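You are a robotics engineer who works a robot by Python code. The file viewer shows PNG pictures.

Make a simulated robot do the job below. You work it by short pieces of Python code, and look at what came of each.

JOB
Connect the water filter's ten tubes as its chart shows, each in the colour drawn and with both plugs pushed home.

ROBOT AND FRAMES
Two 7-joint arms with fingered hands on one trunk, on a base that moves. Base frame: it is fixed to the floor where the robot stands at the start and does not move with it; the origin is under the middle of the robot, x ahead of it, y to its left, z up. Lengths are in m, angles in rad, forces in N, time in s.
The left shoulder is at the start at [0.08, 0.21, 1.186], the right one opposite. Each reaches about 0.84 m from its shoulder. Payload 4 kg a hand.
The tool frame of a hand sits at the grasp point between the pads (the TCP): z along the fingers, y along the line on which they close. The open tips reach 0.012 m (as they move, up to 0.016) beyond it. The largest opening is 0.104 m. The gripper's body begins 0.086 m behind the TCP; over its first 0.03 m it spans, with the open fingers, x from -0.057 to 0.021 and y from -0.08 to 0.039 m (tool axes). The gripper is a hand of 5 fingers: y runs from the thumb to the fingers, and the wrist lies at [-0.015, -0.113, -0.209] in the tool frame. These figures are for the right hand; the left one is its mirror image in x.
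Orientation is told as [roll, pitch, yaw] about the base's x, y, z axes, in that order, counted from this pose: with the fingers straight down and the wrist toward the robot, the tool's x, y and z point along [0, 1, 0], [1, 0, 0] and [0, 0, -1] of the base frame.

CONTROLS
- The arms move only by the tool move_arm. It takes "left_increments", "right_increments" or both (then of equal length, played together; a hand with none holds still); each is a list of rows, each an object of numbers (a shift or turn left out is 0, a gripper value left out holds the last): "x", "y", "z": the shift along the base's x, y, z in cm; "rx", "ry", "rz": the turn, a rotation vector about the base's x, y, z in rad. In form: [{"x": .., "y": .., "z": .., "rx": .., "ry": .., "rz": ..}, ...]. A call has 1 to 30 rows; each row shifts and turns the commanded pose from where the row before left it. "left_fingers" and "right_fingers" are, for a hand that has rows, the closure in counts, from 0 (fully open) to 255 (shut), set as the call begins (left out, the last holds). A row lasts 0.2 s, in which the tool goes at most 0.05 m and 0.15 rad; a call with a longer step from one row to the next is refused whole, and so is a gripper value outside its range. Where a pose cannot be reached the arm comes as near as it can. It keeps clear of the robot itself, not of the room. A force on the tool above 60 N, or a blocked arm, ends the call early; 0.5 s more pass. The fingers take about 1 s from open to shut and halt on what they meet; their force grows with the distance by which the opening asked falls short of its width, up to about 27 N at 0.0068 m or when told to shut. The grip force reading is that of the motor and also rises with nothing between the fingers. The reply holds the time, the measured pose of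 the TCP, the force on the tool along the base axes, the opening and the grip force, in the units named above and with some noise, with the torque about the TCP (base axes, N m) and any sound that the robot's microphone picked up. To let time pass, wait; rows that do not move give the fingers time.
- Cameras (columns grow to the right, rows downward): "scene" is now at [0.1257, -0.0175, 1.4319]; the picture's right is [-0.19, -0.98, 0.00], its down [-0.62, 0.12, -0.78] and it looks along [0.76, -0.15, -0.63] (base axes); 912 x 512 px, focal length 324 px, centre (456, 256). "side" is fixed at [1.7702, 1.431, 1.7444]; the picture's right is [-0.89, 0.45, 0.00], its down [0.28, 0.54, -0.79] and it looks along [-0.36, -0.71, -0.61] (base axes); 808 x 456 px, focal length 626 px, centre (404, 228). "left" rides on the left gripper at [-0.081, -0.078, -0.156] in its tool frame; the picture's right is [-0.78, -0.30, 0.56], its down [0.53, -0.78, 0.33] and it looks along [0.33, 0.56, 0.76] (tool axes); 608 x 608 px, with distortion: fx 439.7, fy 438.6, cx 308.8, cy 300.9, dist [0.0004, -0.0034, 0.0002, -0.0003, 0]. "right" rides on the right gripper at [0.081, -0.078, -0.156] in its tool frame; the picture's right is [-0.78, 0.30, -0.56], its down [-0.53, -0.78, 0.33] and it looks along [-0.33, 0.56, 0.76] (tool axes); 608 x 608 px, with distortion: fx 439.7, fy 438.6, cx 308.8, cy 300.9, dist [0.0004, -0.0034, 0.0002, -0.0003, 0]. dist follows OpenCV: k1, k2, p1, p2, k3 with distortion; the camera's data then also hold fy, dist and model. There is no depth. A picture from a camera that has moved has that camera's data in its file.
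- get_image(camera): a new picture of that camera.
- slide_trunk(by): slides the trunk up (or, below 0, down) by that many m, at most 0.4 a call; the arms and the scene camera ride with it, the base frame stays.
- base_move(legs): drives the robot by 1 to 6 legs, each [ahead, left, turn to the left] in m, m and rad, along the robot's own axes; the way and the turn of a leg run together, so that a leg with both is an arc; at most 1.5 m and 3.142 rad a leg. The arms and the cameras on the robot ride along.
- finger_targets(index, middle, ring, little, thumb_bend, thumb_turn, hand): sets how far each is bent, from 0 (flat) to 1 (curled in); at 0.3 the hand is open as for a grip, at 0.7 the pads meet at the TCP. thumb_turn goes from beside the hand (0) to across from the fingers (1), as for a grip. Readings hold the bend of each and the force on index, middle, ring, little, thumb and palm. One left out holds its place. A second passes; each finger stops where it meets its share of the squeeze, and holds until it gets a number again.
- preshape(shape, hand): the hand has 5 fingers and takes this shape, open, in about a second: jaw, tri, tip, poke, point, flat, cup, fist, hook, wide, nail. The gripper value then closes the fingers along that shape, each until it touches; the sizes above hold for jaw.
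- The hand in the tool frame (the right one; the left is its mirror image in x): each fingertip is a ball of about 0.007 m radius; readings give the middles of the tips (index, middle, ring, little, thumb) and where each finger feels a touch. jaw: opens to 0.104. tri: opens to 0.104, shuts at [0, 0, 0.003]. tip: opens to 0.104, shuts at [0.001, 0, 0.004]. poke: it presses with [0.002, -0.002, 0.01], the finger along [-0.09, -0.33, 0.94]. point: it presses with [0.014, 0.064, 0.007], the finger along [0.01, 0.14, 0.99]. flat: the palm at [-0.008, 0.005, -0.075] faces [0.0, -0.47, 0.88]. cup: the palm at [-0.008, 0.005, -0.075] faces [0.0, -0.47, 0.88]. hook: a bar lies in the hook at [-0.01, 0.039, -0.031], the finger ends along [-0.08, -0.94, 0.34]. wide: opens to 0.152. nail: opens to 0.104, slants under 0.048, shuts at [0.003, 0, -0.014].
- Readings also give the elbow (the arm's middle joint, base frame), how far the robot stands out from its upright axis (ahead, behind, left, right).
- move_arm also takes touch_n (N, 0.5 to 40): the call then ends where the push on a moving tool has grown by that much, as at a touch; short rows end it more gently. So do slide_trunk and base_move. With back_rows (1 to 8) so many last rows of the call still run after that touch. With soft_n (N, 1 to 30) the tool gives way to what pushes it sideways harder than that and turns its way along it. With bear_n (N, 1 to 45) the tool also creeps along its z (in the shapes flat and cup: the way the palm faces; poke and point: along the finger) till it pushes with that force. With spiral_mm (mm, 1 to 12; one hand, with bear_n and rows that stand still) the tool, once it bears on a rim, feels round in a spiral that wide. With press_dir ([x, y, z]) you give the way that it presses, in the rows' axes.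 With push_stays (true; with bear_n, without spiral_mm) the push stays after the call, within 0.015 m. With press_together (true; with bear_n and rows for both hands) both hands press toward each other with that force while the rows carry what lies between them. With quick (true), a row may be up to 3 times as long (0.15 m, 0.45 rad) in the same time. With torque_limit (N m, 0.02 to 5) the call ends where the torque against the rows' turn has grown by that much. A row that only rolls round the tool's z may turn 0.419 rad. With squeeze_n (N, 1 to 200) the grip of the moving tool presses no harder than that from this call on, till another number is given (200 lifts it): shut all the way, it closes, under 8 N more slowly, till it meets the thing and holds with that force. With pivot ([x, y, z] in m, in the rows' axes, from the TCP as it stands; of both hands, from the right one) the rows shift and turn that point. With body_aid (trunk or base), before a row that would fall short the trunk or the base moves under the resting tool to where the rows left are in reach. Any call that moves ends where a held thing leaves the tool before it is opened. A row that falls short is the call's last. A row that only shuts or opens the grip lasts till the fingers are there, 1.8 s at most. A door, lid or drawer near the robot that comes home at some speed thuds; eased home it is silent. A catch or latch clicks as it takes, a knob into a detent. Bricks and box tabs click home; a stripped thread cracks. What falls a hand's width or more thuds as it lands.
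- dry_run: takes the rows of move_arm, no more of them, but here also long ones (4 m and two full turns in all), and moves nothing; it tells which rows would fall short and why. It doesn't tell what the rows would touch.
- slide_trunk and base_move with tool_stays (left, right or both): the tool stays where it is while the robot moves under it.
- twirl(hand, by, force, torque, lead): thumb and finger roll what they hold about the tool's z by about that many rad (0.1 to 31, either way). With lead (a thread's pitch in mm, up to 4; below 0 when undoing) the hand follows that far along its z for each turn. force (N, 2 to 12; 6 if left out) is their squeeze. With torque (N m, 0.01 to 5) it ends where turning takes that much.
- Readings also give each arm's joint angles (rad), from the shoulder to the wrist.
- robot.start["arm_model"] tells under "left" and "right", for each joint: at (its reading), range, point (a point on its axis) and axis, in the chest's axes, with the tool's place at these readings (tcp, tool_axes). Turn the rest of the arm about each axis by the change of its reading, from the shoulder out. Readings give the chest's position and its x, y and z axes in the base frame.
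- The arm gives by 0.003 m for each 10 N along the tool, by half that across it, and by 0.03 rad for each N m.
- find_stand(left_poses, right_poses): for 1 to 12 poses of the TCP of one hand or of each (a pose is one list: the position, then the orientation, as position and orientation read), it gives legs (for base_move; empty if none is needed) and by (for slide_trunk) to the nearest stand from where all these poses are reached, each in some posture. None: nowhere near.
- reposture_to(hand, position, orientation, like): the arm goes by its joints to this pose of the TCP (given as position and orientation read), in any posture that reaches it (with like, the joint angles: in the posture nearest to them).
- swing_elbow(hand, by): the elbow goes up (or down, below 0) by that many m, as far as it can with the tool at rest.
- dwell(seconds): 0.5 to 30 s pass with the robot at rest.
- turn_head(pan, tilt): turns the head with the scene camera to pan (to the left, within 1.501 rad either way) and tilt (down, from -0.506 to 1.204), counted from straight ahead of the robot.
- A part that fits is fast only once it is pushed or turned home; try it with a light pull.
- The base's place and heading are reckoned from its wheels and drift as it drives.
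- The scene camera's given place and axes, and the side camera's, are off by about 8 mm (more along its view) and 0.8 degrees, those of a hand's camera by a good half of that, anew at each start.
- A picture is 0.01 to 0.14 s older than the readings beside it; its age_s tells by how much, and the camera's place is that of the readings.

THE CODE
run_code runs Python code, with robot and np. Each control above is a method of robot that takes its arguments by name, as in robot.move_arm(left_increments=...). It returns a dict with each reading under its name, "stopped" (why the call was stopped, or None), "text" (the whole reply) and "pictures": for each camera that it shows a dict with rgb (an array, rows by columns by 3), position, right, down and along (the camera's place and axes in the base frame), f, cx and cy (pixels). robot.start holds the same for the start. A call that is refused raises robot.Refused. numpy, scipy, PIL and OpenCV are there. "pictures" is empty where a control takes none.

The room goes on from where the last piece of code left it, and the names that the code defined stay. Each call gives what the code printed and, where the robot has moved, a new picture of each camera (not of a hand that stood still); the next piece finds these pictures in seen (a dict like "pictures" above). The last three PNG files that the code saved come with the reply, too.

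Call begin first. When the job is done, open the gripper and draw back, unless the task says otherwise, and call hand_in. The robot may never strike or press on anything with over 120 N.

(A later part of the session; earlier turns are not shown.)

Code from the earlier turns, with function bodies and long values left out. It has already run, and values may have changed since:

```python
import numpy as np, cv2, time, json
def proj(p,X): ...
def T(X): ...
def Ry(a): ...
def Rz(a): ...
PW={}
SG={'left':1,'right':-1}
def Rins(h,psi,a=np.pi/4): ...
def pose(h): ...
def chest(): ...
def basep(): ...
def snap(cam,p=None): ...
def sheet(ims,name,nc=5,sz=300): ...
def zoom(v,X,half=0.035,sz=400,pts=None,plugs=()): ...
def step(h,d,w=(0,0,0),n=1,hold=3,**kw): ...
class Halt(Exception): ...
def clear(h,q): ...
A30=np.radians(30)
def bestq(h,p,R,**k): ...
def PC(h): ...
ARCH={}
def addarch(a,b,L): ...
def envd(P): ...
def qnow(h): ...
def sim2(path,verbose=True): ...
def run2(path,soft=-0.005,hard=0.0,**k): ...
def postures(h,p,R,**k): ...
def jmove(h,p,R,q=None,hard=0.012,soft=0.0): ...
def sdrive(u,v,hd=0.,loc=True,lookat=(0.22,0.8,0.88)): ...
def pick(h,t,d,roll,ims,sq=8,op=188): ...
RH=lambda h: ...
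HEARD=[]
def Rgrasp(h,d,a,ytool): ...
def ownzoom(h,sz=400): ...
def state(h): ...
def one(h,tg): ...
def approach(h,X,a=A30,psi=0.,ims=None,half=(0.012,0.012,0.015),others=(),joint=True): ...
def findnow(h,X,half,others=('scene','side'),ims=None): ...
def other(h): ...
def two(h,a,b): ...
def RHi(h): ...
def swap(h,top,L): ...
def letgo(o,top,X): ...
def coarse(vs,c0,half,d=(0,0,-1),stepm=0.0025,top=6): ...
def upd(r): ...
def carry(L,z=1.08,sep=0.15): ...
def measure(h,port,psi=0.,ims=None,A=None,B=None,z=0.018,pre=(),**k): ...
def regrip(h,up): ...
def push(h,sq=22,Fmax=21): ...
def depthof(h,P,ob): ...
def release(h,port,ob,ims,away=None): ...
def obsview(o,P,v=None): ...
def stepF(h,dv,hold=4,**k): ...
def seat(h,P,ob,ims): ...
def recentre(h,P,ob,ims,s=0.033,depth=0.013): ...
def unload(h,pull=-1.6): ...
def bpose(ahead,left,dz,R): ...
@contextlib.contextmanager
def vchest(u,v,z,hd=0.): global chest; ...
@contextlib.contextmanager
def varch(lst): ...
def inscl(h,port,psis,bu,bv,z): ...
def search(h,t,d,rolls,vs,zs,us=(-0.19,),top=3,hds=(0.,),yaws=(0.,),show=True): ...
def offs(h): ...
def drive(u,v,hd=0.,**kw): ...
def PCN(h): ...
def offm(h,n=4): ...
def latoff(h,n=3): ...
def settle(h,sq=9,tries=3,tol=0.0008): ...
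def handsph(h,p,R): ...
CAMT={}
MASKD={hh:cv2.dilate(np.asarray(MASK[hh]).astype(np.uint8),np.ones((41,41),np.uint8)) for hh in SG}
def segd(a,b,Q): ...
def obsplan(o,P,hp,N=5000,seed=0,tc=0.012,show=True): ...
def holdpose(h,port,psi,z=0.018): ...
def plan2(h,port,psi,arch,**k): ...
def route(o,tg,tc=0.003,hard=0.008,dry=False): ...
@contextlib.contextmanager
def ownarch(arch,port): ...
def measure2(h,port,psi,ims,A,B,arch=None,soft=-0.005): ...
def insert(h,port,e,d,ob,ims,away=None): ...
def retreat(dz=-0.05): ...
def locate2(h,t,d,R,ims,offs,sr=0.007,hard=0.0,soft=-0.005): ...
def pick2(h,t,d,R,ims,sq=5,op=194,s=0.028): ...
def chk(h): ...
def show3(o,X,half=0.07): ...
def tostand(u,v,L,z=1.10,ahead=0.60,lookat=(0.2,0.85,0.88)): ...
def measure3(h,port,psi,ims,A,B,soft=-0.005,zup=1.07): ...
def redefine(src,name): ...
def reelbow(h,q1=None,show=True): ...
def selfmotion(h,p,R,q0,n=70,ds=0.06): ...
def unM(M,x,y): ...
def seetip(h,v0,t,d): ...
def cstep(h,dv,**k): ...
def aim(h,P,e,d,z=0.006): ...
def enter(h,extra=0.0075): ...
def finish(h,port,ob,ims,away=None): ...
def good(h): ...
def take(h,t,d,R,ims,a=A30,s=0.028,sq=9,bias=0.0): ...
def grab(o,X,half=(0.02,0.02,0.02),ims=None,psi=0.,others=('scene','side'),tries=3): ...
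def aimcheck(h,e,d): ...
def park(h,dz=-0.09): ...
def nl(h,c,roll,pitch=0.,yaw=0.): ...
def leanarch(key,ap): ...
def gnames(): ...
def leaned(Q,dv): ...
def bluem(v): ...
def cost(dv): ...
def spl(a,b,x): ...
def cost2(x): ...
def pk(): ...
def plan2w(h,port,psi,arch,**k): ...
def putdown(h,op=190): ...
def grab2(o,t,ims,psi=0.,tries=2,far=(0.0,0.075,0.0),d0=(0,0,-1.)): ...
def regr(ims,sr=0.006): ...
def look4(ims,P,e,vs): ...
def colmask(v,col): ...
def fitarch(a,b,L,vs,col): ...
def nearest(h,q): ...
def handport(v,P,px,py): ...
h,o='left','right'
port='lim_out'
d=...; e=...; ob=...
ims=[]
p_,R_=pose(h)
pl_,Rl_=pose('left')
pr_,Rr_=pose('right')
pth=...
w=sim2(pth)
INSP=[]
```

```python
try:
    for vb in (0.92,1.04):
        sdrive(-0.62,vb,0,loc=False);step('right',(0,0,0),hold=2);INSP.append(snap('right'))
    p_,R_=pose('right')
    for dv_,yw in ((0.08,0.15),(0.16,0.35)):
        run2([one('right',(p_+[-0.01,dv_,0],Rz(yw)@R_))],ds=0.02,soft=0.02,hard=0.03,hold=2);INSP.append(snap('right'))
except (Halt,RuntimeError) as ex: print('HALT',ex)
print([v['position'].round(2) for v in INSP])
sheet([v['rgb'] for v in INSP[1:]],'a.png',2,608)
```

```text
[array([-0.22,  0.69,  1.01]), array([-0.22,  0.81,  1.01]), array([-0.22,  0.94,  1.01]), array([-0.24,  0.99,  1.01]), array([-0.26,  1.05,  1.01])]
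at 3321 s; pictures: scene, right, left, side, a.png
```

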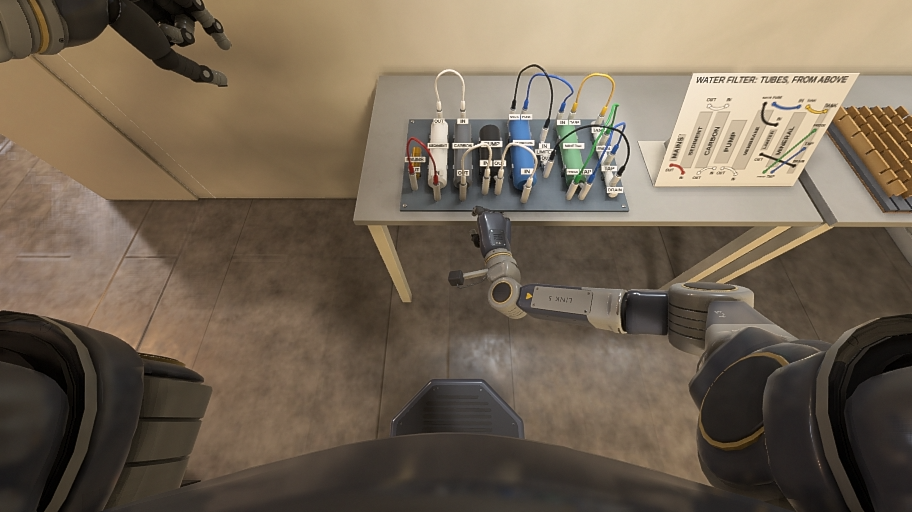

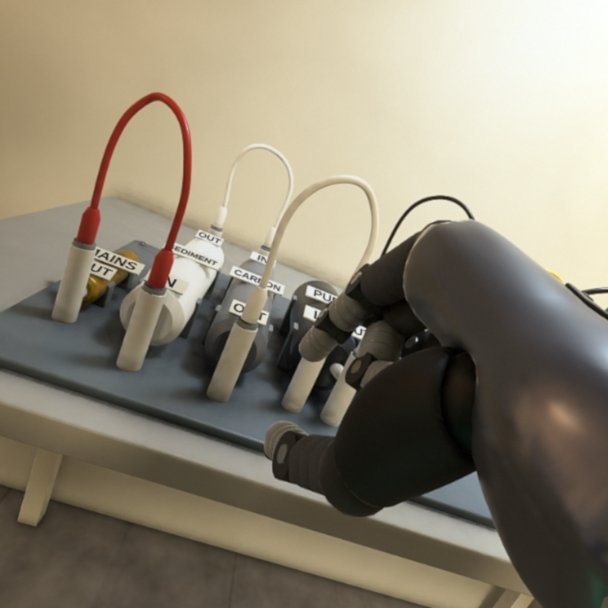

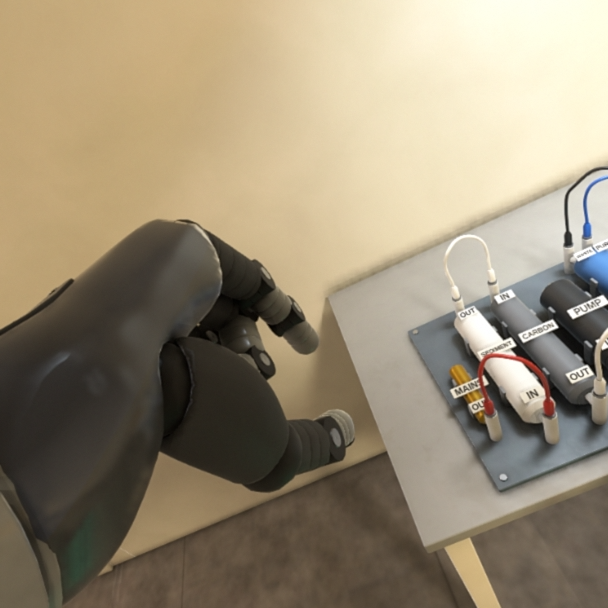

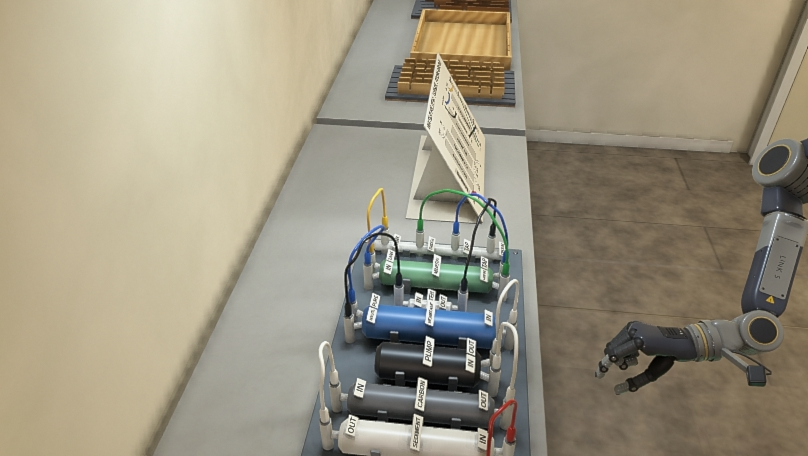

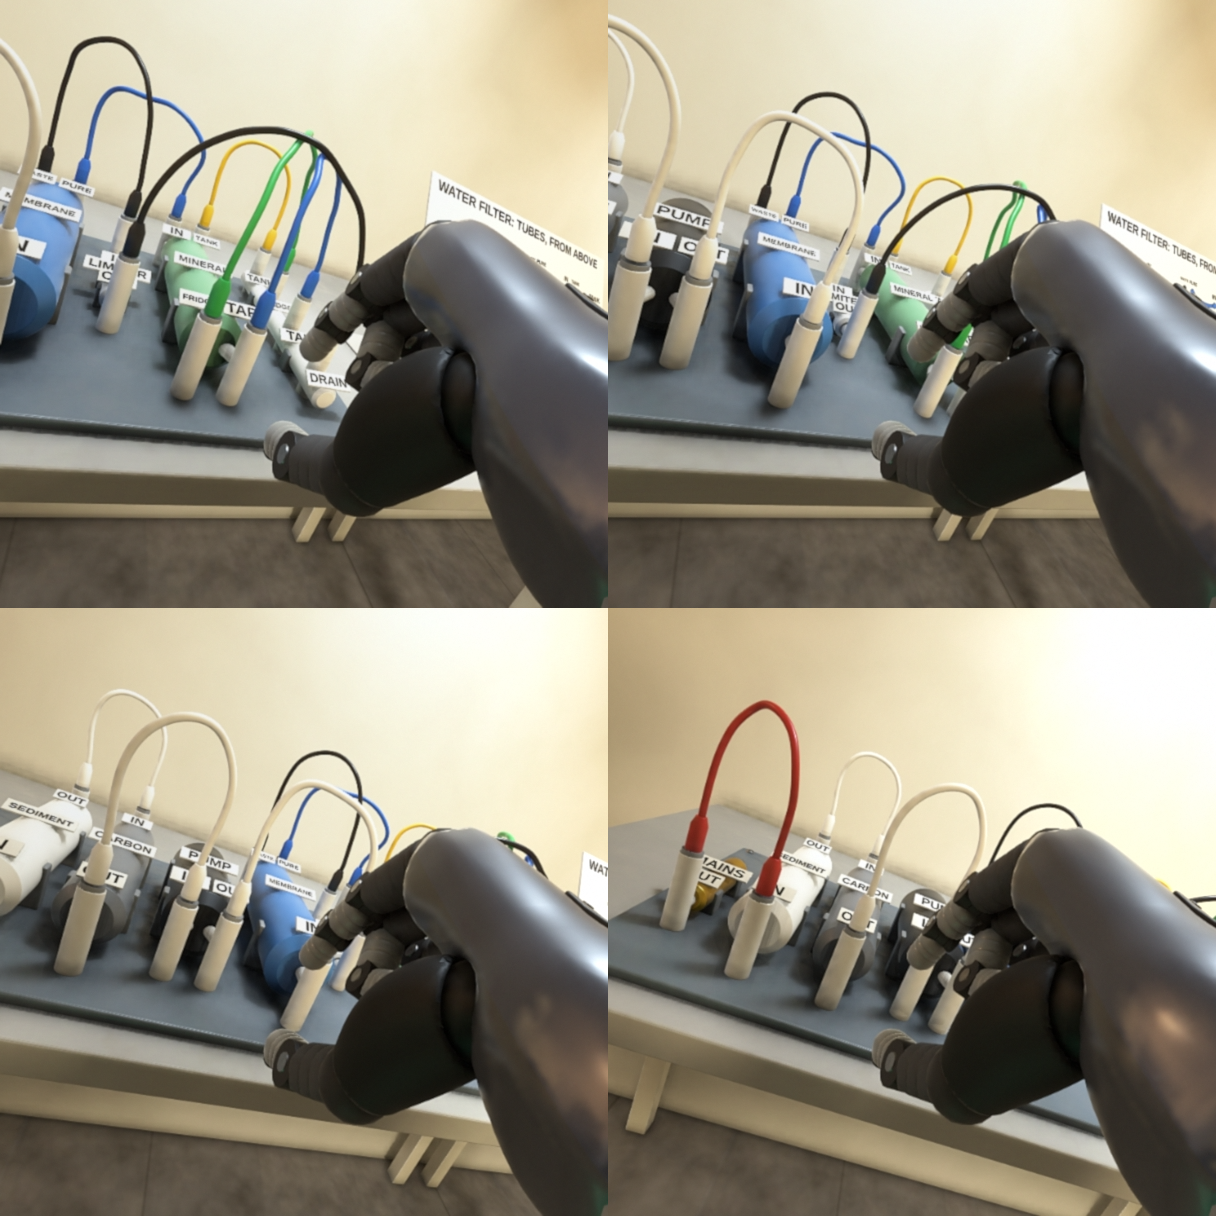

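```python
sv=snap('side')
pick_={'mains':4,'sed_in':4,'sed_out':3,'car_in':3,'car_out':3,'pump_in':3,'pump_out':2,'mem_in':2,'waste':2,'pure':2,'lim_in':1,'lim_out':1,'min_in':1,'min_tank':1,'tank':1,'min_fr':1,'min_tap':1,'fridge':0,'tap':0,'drain':0}
ims=[]
for n_,i_ in pick_.items():
    im=zoom(INSP[i_],PW[n_]+[0,0,0.008],half=0.034,sz=300).copy();cv2.putText(im,n_,(4,18),cv2.FONT_HERSHEY_SIMPLEX,0.6,(255,0,255),2);ims.append(im)
sheet(ims,'a.png',5,300)
ims=[]
for n_ in ('sed_out','car_in','waste','pure','min_in'):
    im=zoom(sv,PW[n_]+[0,0,0.008],half=0.04,sz=300).copy();cv2.putText(im,n_,(4,18),cv2.FONT_HERSHEY_SIMPLEX,0.6,(255,0,255),2);ims.append(im)
sheet(ims,'b.png',5,300)
```

```text
at 3321 s; pictures: a.png, b.png
```

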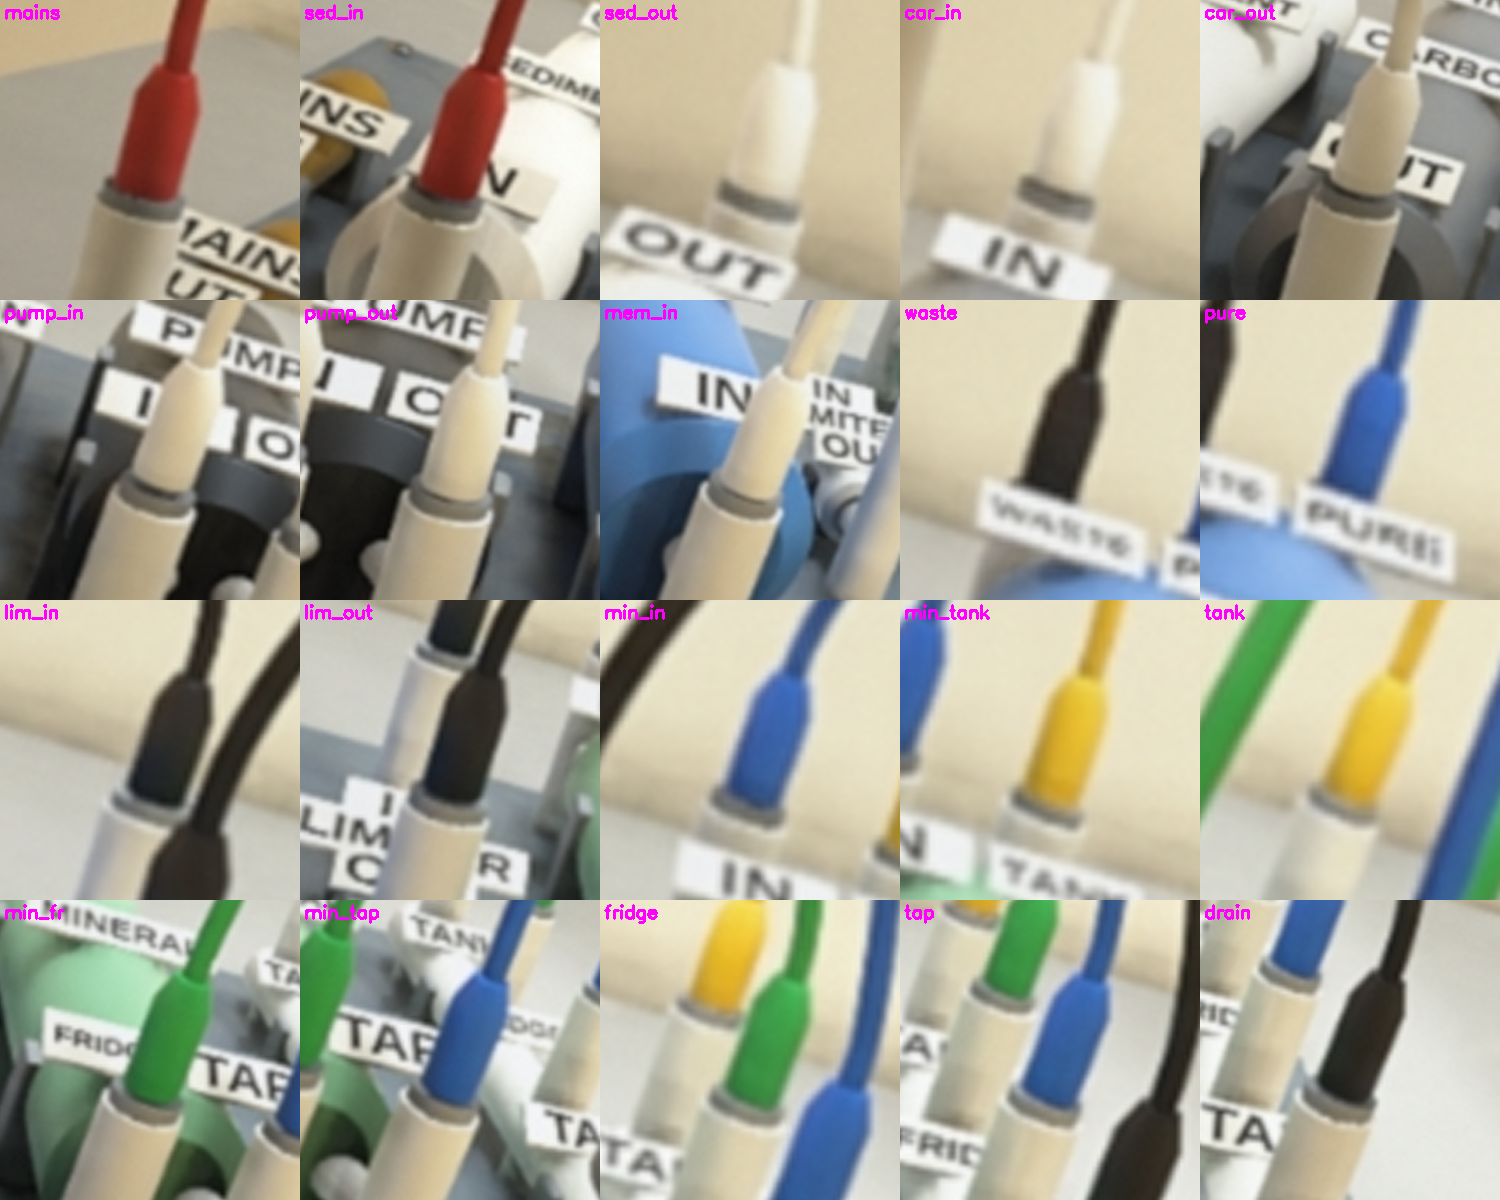

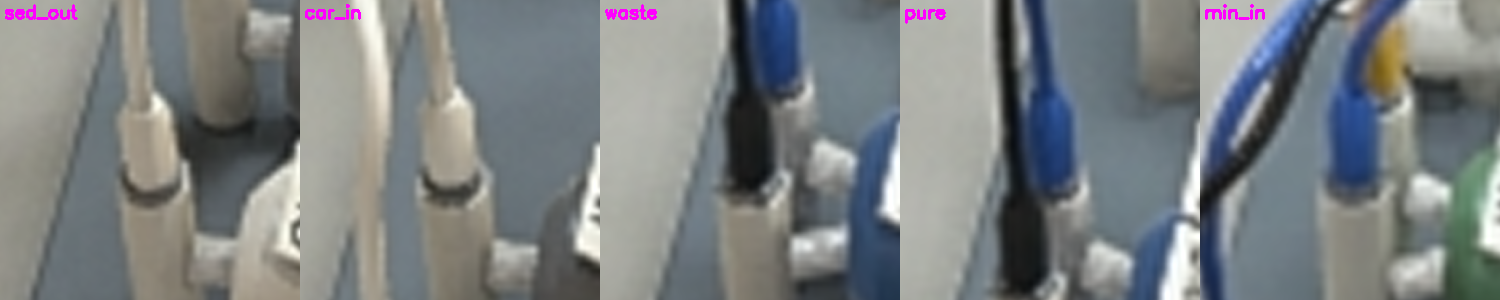

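```python
def viewpose(o,Ps,N=20000,seed=0,elmax=0.62,tc=0.03):
    rng=np.random.default_rng(seed);P0=np.mean(Ps,0);C=[];Q=np.vstack(list(ARCH.values()))
    for i in range(N):
        p=P0+[rng.uniform(-0.2,0.03),rng.uniform(-0.08,0.22),rng.uniform(0.03,0.12)];R=Rz(rng.uniform(-0.9,0.5))@Ry(rng.uniform(-0.7,0.0))@Rins(o,0,rng.uniform(0.2,0.95))
        c=p+R@CAMT[o][0];A_=R@CAMT[o][1];w=c-P0;D=np.linalg.norm(w);el=np.arcsin(w[2]/D)
        if el>elmax or D>0.36: continue
        ok=True
        for X_ in Ps:
            for dz in(0,0.04):
                xx=A_.T@(X_+[0,0,dz]-c);u_=CAMT[o][3]+CAMT[o][2]*xx[0]/xx[2];v_=CAMT[o][4]+CAMT[o][2]*xx[1]/xx[2]
                if xx[2]<0 or not(40<u_<568 and 40<v_<568) or MASKD[o][int(v_),int(u_)]: ok=False
        if not ok: continue
        S,r=handsph(o,p,R);cl=(envd(S)-r[:,None]).min(0)
        if cl[:4].min()<0.025 or cl[4]<tc: continue
        C.append((D*3+el,p,R,D,el))
    C.sort(key=lambda z:z[0])
    for sc_,p,R,D,el in C[:40]:
        q=bestq(o,p,R)
        if q is not None and clear(o,q)[:4].min()>0.02 and clear(o,q)[4]>tc-0.005: print('view',p.round(3),round(D,2),round(el,2));return p,R
    raise Halt('no view')
ims=[]
try:
    p_,R_=pose('right');run2([one('right',(np.array([-0.12,0.78,1.08]),Rins('right',-0.1,0.45)))],ds=0.025,soft=0.02,hard=0.03,quiet=True)
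    try: park('right',0.0)
    except (RuntimeError,Halt) as ex: print('park',str(ex)[:100])
    print(qnow('right'),pose('right')[0])
    sdrive(-0.36,1.02,0,loc=False)
    pv_,Rv_=viewpose('left',[PW['sed_out'],PW['car_in']])
    jmove('left',np.r_[pv_[:2],1.16],Rv_,soft=0.02)
    run2([one('left',(pv_,Rv_))],ds=0.02,soft=0.015,hard=0.015,hold=3)
    v1=snap('left')
    ims=[zoom(v1,PW[n_]+[0,0,0.008],half=0.034,sz=500) for n_ in('sed_out','car_in')]
    sheet(ims,'a.png',2,500)
except (Halt,RuntimeError) as ex: print('HALT',ex)
```

```text
HALT dry run: right hand would fall short: row 12 (row 12: the arm would meet the robot's body; short by 0.007 m and 0.017 rad; another posture of the arm reaches the last pose; with body_aid the robot looks for a place from which the rows are in reach)
right fingertips at the last pose, as now bent (base frame): [[1.05, 0.829, 1.078], [1.011, 0.822, 1.121], [0.997, 0.81, 1.12], [0.987, 0.8, 1.121], [1.014, 0.856, 1.078]]
at 3321 s; pictures: scene, side
```

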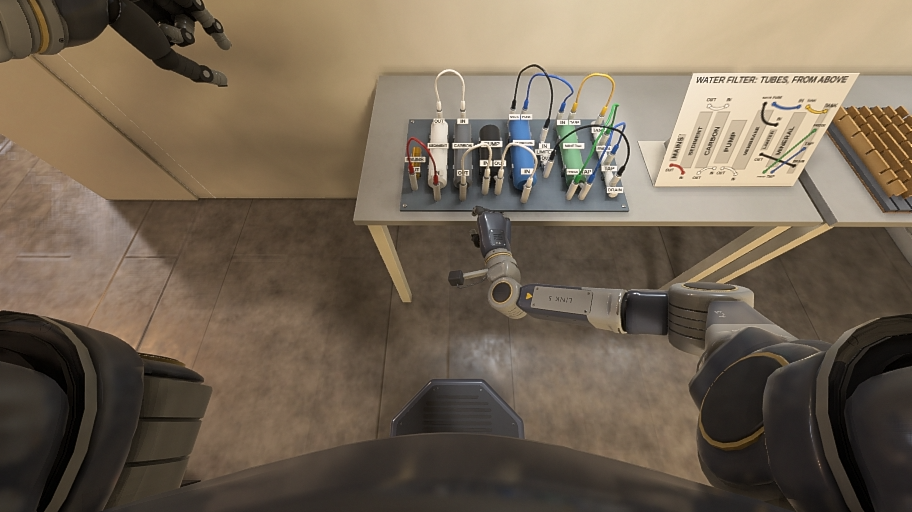

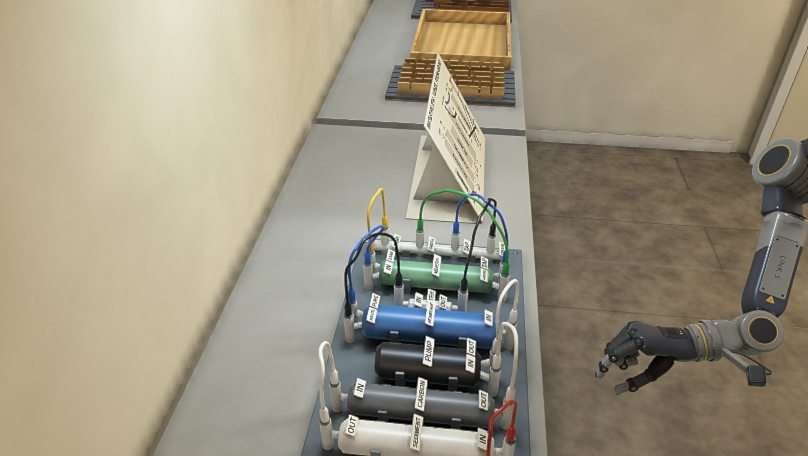

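```python
ims=[]
print(qnow('right'))
try:
    try: park('right',0.0)
    except (RuntimeError,Halt) as ex:
        print('park',str(ex)[:150])
        jmove('right',np.array([-0.08,0.80,1.1]),Rins('right',-0.1,0.45));print(qnow('right'));park('right',0.0)
    print(qnow('right'),pose('right')[0])
    sdrive(-0.36,1.02,0,loc=False)
    pv_,Rv_=viewpose('left',[PW['sed_out'],PW['car_in']])
    jmove('left',np.r_[pv_[:2],1.16],Rv_,soft=0.02)
    run2([one('left',(pv_,Rv_))],ds=0.02,soft=0.015,hard=0.015,hold=3)
    v1=snap('left')
    ims=[zoom(v1,PW[n_]+[0,0,0.008],half=0.034,sz=500) for n_ in('sed_out','car_in')]
    sheet(ims,'a.png',2,500)
except (Halt,RuntimeError,robot.Refused) as ex: print('HALT',ex)
```

```text
[ 0.656  0.682 -2.161  1.267 -1.051 -1.012  2.442]
posture differs right [ 1.553  1.628 -1.086  2.005  1.59  -0.97   0.595] [ 1.04  1.11 -0.49  1.99  1.15 -1.68  0.45]
[ 1.553  1.628 -1.086  2.005  1.59  -0.97   0.595] [-0.1428  0.7666  1.3614]
view [0.333 1.207 0.922] 0.3 0.5
at 3337 s; pictures: scene, right, left, side, a.png
```

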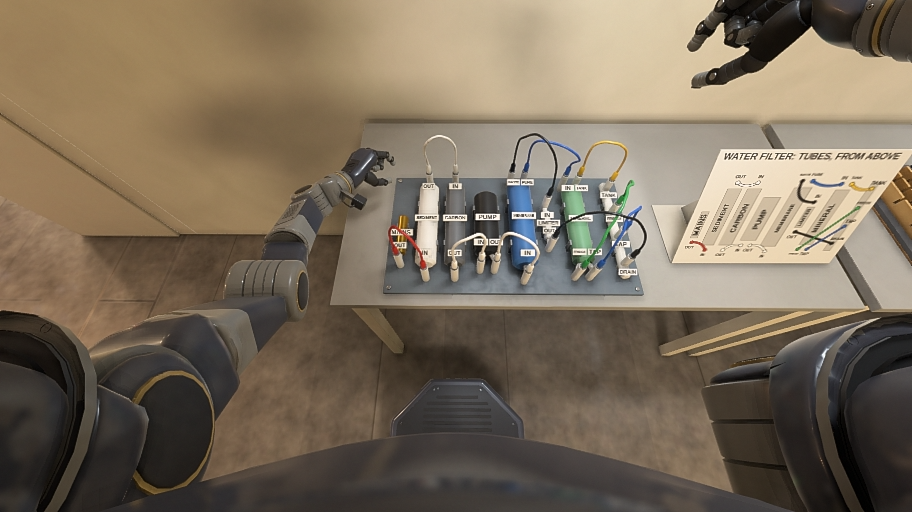

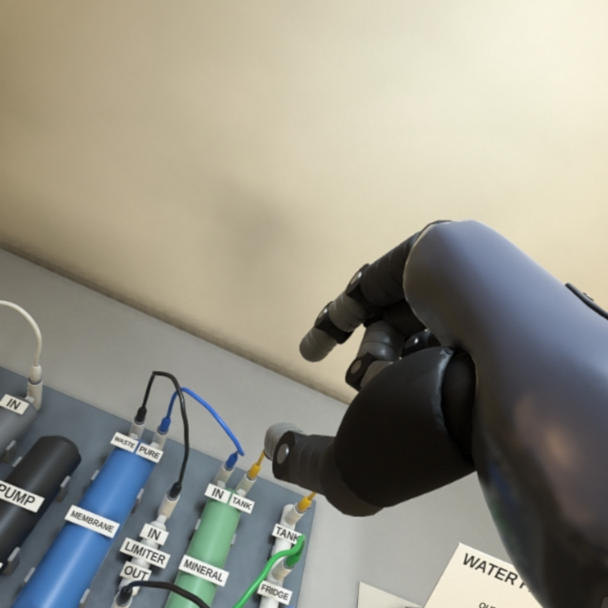

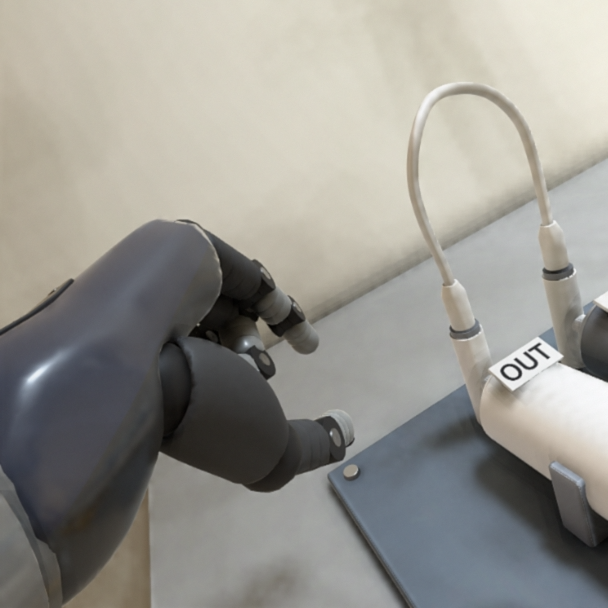

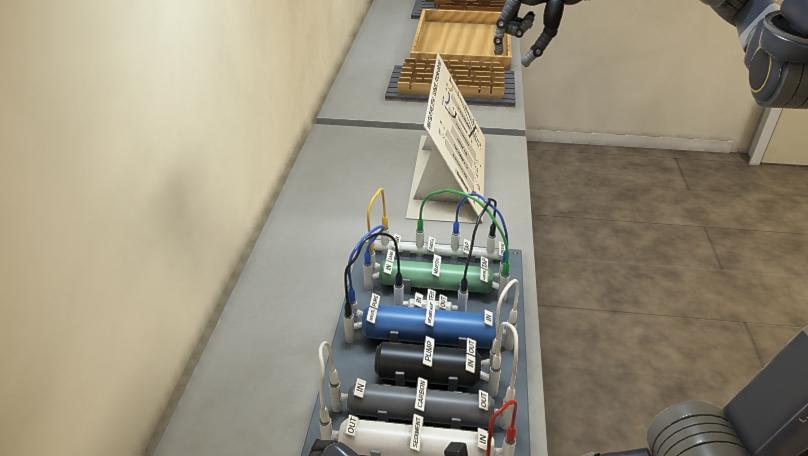

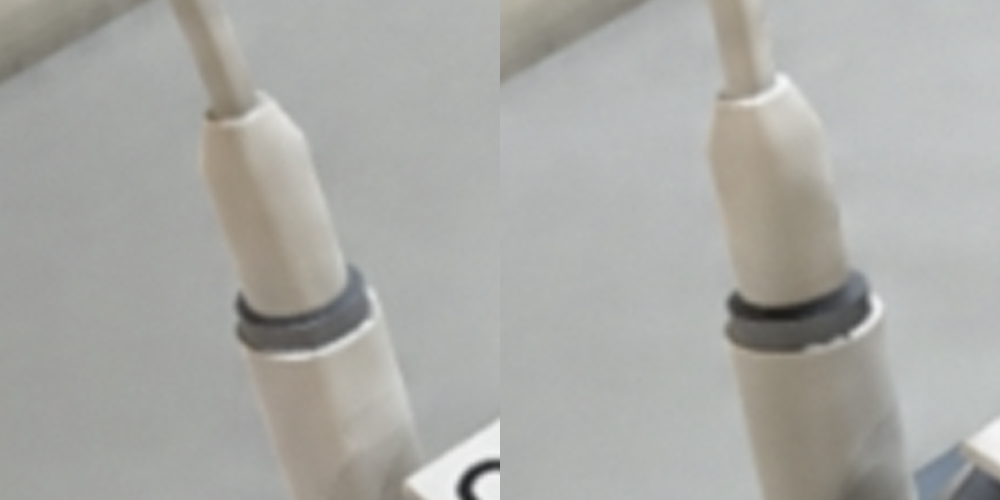

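```python
def rect(v,P,half=(0.014,0.045,-0.014),k=9):
    w=v['position']-P;wh=np.r_[w[:2],0];wh/=np.linalg.norm(wh);n=np.cross([0,0,1.],wh)
    zs=np.arange(half[1],half[2],-0.001/k);xs=np.arange(-half[0],half[0],0.001/k)
    G=P+wh*0.0075+xs[None,:,None]*n+zs[:,None,None]*np.array([0,0,1.])
    uv=proj(v,G.reshape(-1,3)).reshape(len(zs),len(xs),2).astype(np.float32)
    return cv2.remap(v['rgb'],uv[...,0],uv[...,1],cv2.INTER_CUBIC),np.arcsin(w[2]/np.linalg.norm(w))
items=[('sed_out',v1),('car_in',v1)]+[(n_,INSP[pick_[n_]]) for n_ in('mains','sed_in','car_out','pump_in','pump_out','mem_in','lim_out','min_fr','min_tap','drain')]
ims=[]
for n_,v in items:
    im,el=rect(v,PW[n_]);im=im.copy()
    for y_ in range(0,im.shape[0],45): cv2.line(im,(0,y_),(14,y_),(255,0,255),1)
    cv2.putText(im,'%s %.2f'%(n_,el),(16,16),cv2.FONT_HERSHEY_SIMPLEX,0.55,(255,0,255),1);ims.append(im)
big=np.vstack([np.hstack(ims[:6]),np.hstack(ims[6:])])
from PIL import Image
Image.fromarray(big).save('a.png');print(big.shape)
```

```text
(1062, 1512, 3)
at 3337 s; pictures: a.png
```

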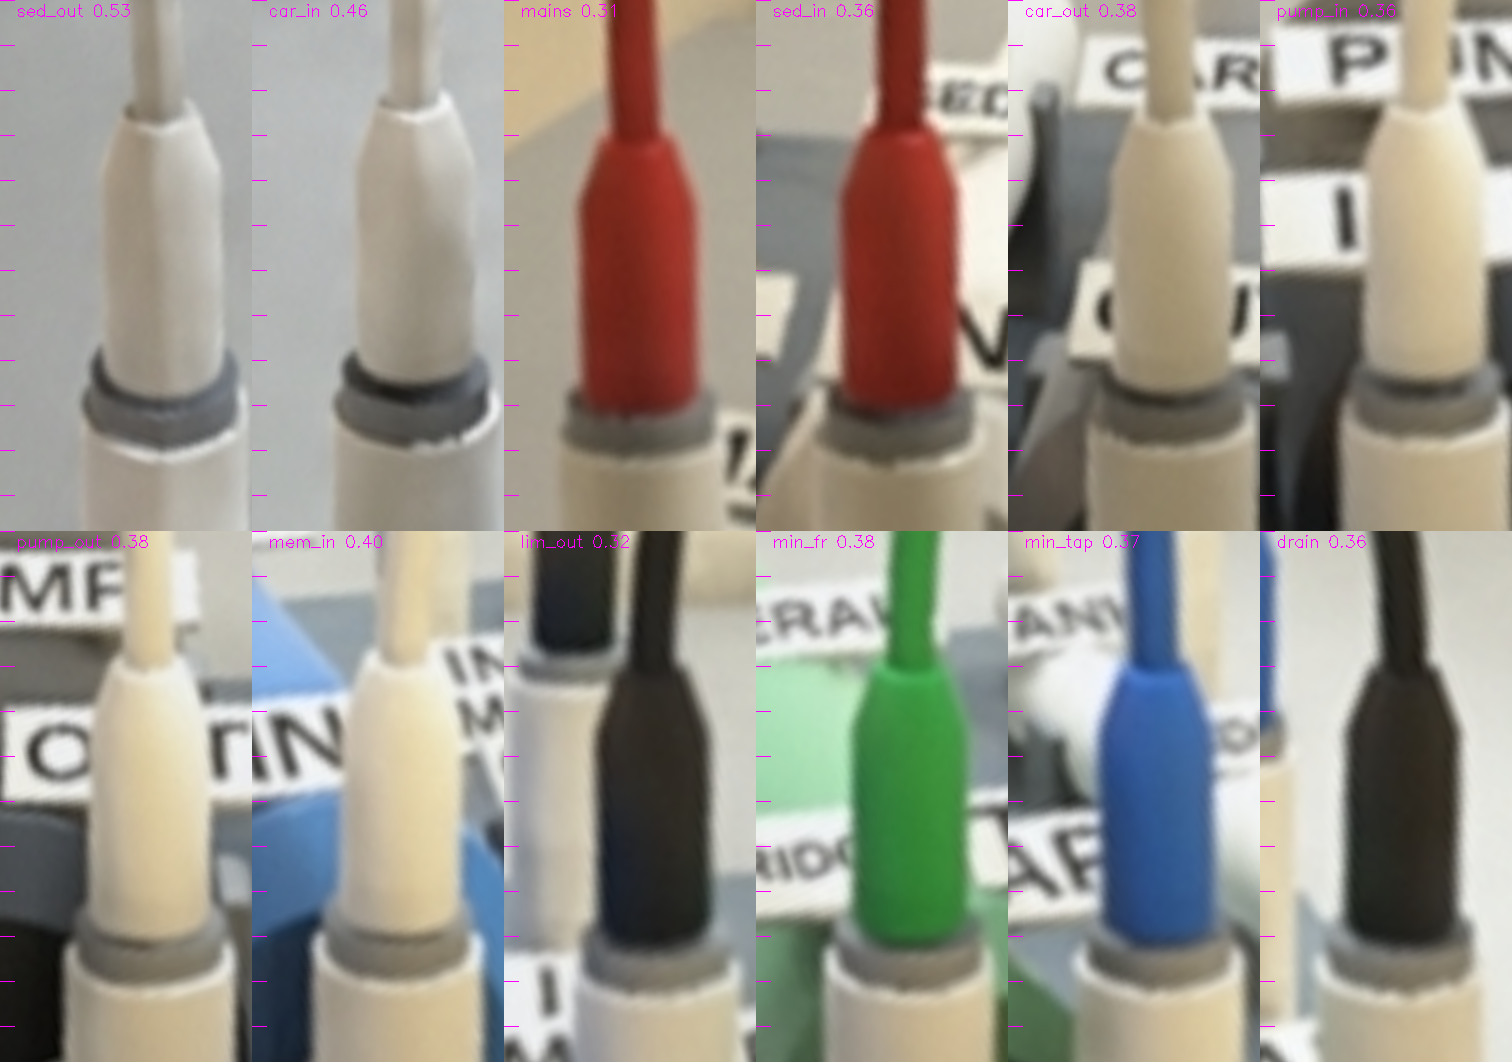

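```python
print({n_:PW[n_].round(3) for n_ in ('sed_out','car_in','sed_in','mains','car_out','pump_in','pump_out','mem_in')})
def pinchpose(hh,pt,ps,a=A30,s=0.033):
    R=Rins(hh,ps,a);return PW[pt]+[0,0,s-0.016]-R@PC(hh),R
def envclear(hh,pt,ps,a):
    p,R=pinchpose(hh,pt,ps,a);S,r=handsph(hh,p,R);out={}
    for key,Q in ARCH.items():
        Q=Q[~((np.linalg.norm(Q[:,:2]-PW[pt][:2],axis=1)<0.008)&(Q[:,2]<0.96))]
        out[key]=(np.linalg.norm(S[:,None]-Q[None],axis=2)-r[:,None]-0.004).min()
    kmin=min(out,key=out.get);return round(out[kmin],3),kmin,round((envd(S)-r[:,None]).min(0)[1],3)
for pt in ('car_in','car_out','pump_in','sed_in'):
    res=sorted([(envclear(hh,pt,ps,a),hh,round(ps,1),a) for hh in SG for ps in np.arange(-1.2,1.21,0.2) for a in (0.3,0.52,0.8)],reverse=True)
    print(pt,[(float(x[0][0]),x[0][1],float(x[0][2]),x[1],float(x[2]),x[3]) for x in res[:5]])
```

```text
{'sed_out': array([0.369, 1.108, 0.883]), 'car_in': array([0.369, 1.033, 0.883]), 'sed_in': array([0.074, 1.107, 0.883]), 'mains': array([0.111, 1.177, 0.883]), 'car_out': array([0.073, 1.033, 0.883]), 'pump_in': array([0.095, 0.967, 0.883]), 'pump_out': array([0.095, 0.929, 0.883]), 'mem_in': array([0.065, 0.852, 0.883])}
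car_in [(0.036, 'sed_out', 0.001, 'right', -0.2, 0.8), (0.036, 'sed_out', 0.001, 'right', -0.4, 0.8), (0.036, 'sed_out', 0.001, 'right', -0.6, 0.8), (0.036, 'sed_out', 0.001, 'right', -1.0, 0.8), (0.035, 'sed_out', 0.001, 'right', -1.2, 0.8)]
car_out [(0.025, 'car_out', 0.005, 'right', -1.2, 0.8), (0.021, 'mains', 0.005, 'left', 1.2, 0.8), (0.019, 'car_out', 0.005, 'right', -1.0, 0.8), (0.017, 'mains', 0.005, 'left', 1.0, 0.8), (0.017, 'car_out', 0.005, 'left', 1.2, 0.52)]
pump_in [(0.017, 'pump_out', 0.001, 'left', -1.2, 0.8), (0.017, 'car_out', 0.001, 'left', -1.0, 0.8), (0.013, 'car_out', 0.005, 'left', -1.0, 0.52), (0.011, 'pump_out', 0.005, 'left', -1.2, 0.52), (0.011, 'car_out', 0.004, 'left', 1.2, 0.8)]
sed_in [(0.033, 'mains', 0.005, 'left', 1.2, 0.8), (0.032, 'mains', 0.005, 'left', 1.0, 0.8), (0.027, 'mains', 0.005, 'left', 0.8, 0.8), (0.022, 'mains', 0.002, 'left', 0.6, 0.8), (0.02, 'car_out', 0.005, 'right', -1.2, 0.8)]
at 3337 s; pictures: none, as the robot has not moved
```

```python
import inspect
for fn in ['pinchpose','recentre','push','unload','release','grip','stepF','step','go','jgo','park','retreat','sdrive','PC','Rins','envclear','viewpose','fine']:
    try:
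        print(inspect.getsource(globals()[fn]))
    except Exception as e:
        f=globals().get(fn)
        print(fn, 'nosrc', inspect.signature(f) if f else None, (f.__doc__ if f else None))
print(state())
```

```text
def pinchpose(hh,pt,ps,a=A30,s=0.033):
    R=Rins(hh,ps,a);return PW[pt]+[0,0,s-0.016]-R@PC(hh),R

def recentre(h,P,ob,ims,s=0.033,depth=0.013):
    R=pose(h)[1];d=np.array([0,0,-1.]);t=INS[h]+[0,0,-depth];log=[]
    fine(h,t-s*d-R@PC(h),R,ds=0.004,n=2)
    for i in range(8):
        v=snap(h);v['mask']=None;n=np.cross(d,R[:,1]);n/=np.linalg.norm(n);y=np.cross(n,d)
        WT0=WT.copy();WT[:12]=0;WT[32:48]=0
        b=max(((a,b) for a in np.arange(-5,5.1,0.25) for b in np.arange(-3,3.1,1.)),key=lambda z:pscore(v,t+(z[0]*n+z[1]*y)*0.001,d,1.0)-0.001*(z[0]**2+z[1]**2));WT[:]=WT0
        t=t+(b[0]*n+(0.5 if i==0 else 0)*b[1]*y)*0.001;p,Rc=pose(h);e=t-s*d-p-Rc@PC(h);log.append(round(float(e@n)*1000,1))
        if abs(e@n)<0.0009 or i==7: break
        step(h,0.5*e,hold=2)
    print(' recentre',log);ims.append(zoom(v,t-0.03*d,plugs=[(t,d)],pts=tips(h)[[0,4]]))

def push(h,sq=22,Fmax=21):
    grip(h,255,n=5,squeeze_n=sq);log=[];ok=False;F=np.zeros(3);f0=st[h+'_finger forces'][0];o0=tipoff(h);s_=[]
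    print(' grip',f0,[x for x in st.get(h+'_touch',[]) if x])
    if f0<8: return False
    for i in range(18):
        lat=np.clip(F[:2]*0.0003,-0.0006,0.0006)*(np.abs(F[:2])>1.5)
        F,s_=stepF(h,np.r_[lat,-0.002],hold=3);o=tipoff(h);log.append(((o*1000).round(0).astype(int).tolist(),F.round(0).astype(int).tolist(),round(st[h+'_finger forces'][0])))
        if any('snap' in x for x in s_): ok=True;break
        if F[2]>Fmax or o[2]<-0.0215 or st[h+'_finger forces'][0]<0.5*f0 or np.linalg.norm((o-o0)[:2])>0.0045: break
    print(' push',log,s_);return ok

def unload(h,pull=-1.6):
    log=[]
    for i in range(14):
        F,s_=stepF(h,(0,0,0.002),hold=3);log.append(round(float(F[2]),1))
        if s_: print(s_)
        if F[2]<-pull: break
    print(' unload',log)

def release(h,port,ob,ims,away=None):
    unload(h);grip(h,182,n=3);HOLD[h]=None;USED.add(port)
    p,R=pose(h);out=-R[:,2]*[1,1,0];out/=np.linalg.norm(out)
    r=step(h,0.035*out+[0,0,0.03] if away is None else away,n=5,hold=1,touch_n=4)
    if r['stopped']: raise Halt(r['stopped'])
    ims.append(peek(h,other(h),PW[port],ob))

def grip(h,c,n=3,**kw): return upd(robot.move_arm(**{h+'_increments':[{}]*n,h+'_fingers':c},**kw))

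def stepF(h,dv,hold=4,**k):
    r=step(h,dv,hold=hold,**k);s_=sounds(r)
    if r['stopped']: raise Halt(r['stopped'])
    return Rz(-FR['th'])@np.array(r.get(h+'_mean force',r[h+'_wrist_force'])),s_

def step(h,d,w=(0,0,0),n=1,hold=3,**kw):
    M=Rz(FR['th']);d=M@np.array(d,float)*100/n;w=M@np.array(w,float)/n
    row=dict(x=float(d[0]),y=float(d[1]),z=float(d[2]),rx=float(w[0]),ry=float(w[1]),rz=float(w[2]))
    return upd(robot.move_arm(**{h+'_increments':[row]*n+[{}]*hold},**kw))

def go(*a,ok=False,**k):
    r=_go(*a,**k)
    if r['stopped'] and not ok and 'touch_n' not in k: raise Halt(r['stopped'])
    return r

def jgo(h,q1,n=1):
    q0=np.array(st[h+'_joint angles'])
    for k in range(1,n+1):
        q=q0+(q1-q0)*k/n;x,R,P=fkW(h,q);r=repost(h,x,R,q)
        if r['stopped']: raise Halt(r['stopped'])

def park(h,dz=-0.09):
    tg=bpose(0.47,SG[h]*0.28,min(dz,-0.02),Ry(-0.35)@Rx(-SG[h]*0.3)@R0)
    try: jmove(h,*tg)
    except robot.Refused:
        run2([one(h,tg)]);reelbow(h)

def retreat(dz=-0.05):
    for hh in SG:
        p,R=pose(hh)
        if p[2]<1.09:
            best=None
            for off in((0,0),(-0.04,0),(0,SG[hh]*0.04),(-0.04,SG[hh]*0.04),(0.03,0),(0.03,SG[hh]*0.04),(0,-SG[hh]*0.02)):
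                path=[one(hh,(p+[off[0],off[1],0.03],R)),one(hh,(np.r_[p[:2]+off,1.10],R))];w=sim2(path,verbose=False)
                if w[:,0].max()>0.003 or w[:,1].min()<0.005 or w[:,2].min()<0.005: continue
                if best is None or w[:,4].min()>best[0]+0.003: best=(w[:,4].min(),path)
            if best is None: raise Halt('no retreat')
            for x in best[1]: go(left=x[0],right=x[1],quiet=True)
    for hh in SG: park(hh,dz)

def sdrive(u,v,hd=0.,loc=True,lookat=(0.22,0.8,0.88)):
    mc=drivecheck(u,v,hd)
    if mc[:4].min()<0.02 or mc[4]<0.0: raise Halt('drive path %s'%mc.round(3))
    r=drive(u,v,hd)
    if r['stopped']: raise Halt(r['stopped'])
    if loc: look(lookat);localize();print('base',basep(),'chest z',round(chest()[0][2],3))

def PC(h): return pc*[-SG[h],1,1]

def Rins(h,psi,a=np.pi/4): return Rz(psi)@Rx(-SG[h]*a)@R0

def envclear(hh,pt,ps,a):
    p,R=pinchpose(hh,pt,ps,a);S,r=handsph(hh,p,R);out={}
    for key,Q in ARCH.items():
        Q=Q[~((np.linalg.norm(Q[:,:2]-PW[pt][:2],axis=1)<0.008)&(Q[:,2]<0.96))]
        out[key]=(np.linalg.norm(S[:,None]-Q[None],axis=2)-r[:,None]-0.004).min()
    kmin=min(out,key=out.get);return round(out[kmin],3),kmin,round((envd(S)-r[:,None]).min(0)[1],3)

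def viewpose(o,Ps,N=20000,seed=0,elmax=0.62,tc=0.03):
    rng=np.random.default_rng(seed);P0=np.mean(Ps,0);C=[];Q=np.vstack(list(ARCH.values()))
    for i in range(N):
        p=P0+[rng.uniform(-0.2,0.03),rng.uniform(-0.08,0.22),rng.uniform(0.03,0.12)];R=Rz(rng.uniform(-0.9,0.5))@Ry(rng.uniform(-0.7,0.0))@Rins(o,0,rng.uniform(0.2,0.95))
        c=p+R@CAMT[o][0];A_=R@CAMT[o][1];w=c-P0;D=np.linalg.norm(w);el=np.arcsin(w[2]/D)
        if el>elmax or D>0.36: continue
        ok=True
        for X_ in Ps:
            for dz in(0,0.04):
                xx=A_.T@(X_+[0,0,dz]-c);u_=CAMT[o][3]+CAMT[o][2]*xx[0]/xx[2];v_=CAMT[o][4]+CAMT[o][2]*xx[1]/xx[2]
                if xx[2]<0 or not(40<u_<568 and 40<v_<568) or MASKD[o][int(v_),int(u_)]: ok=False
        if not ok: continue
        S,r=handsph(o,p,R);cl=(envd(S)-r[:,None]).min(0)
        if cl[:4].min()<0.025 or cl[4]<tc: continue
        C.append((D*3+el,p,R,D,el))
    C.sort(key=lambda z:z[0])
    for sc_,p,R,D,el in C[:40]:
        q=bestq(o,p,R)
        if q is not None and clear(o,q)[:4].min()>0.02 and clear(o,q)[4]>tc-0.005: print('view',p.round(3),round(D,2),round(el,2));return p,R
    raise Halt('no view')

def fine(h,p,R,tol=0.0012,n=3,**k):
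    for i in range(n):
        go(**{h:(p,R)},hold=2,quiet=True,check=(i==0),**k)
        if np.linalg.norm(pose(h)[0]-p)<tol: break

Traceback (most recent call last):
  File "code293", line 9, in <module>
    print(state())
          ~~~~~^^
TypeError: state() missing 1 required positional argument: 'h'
at 3337 s; pictures: none, as the robot has not moved
```

```python
retreat(-0.09)
print(pose('left')[0],pose('right')[0],chest()[0])
```

```text
posture differs left [ 1.496  1.187 -1.059  2.089  1.279 -1.168  0.485] [ 1.02  0.8  -0.46  2.08  0.99 -1.66  0.25]
posture differs right [ 1.574  1.431 -1.234  2.098  1.375 -0.922  0.592] [ 1.02  0.82 -0.52  2.09  0.98 -1.64  0.29]
[0.1025 1.3094 1.2942] [0.1094 0.7483 1.2958] [-0.3625  1.0203  1.3856]
at 3343 s; pictures: scene, right, left, side
```

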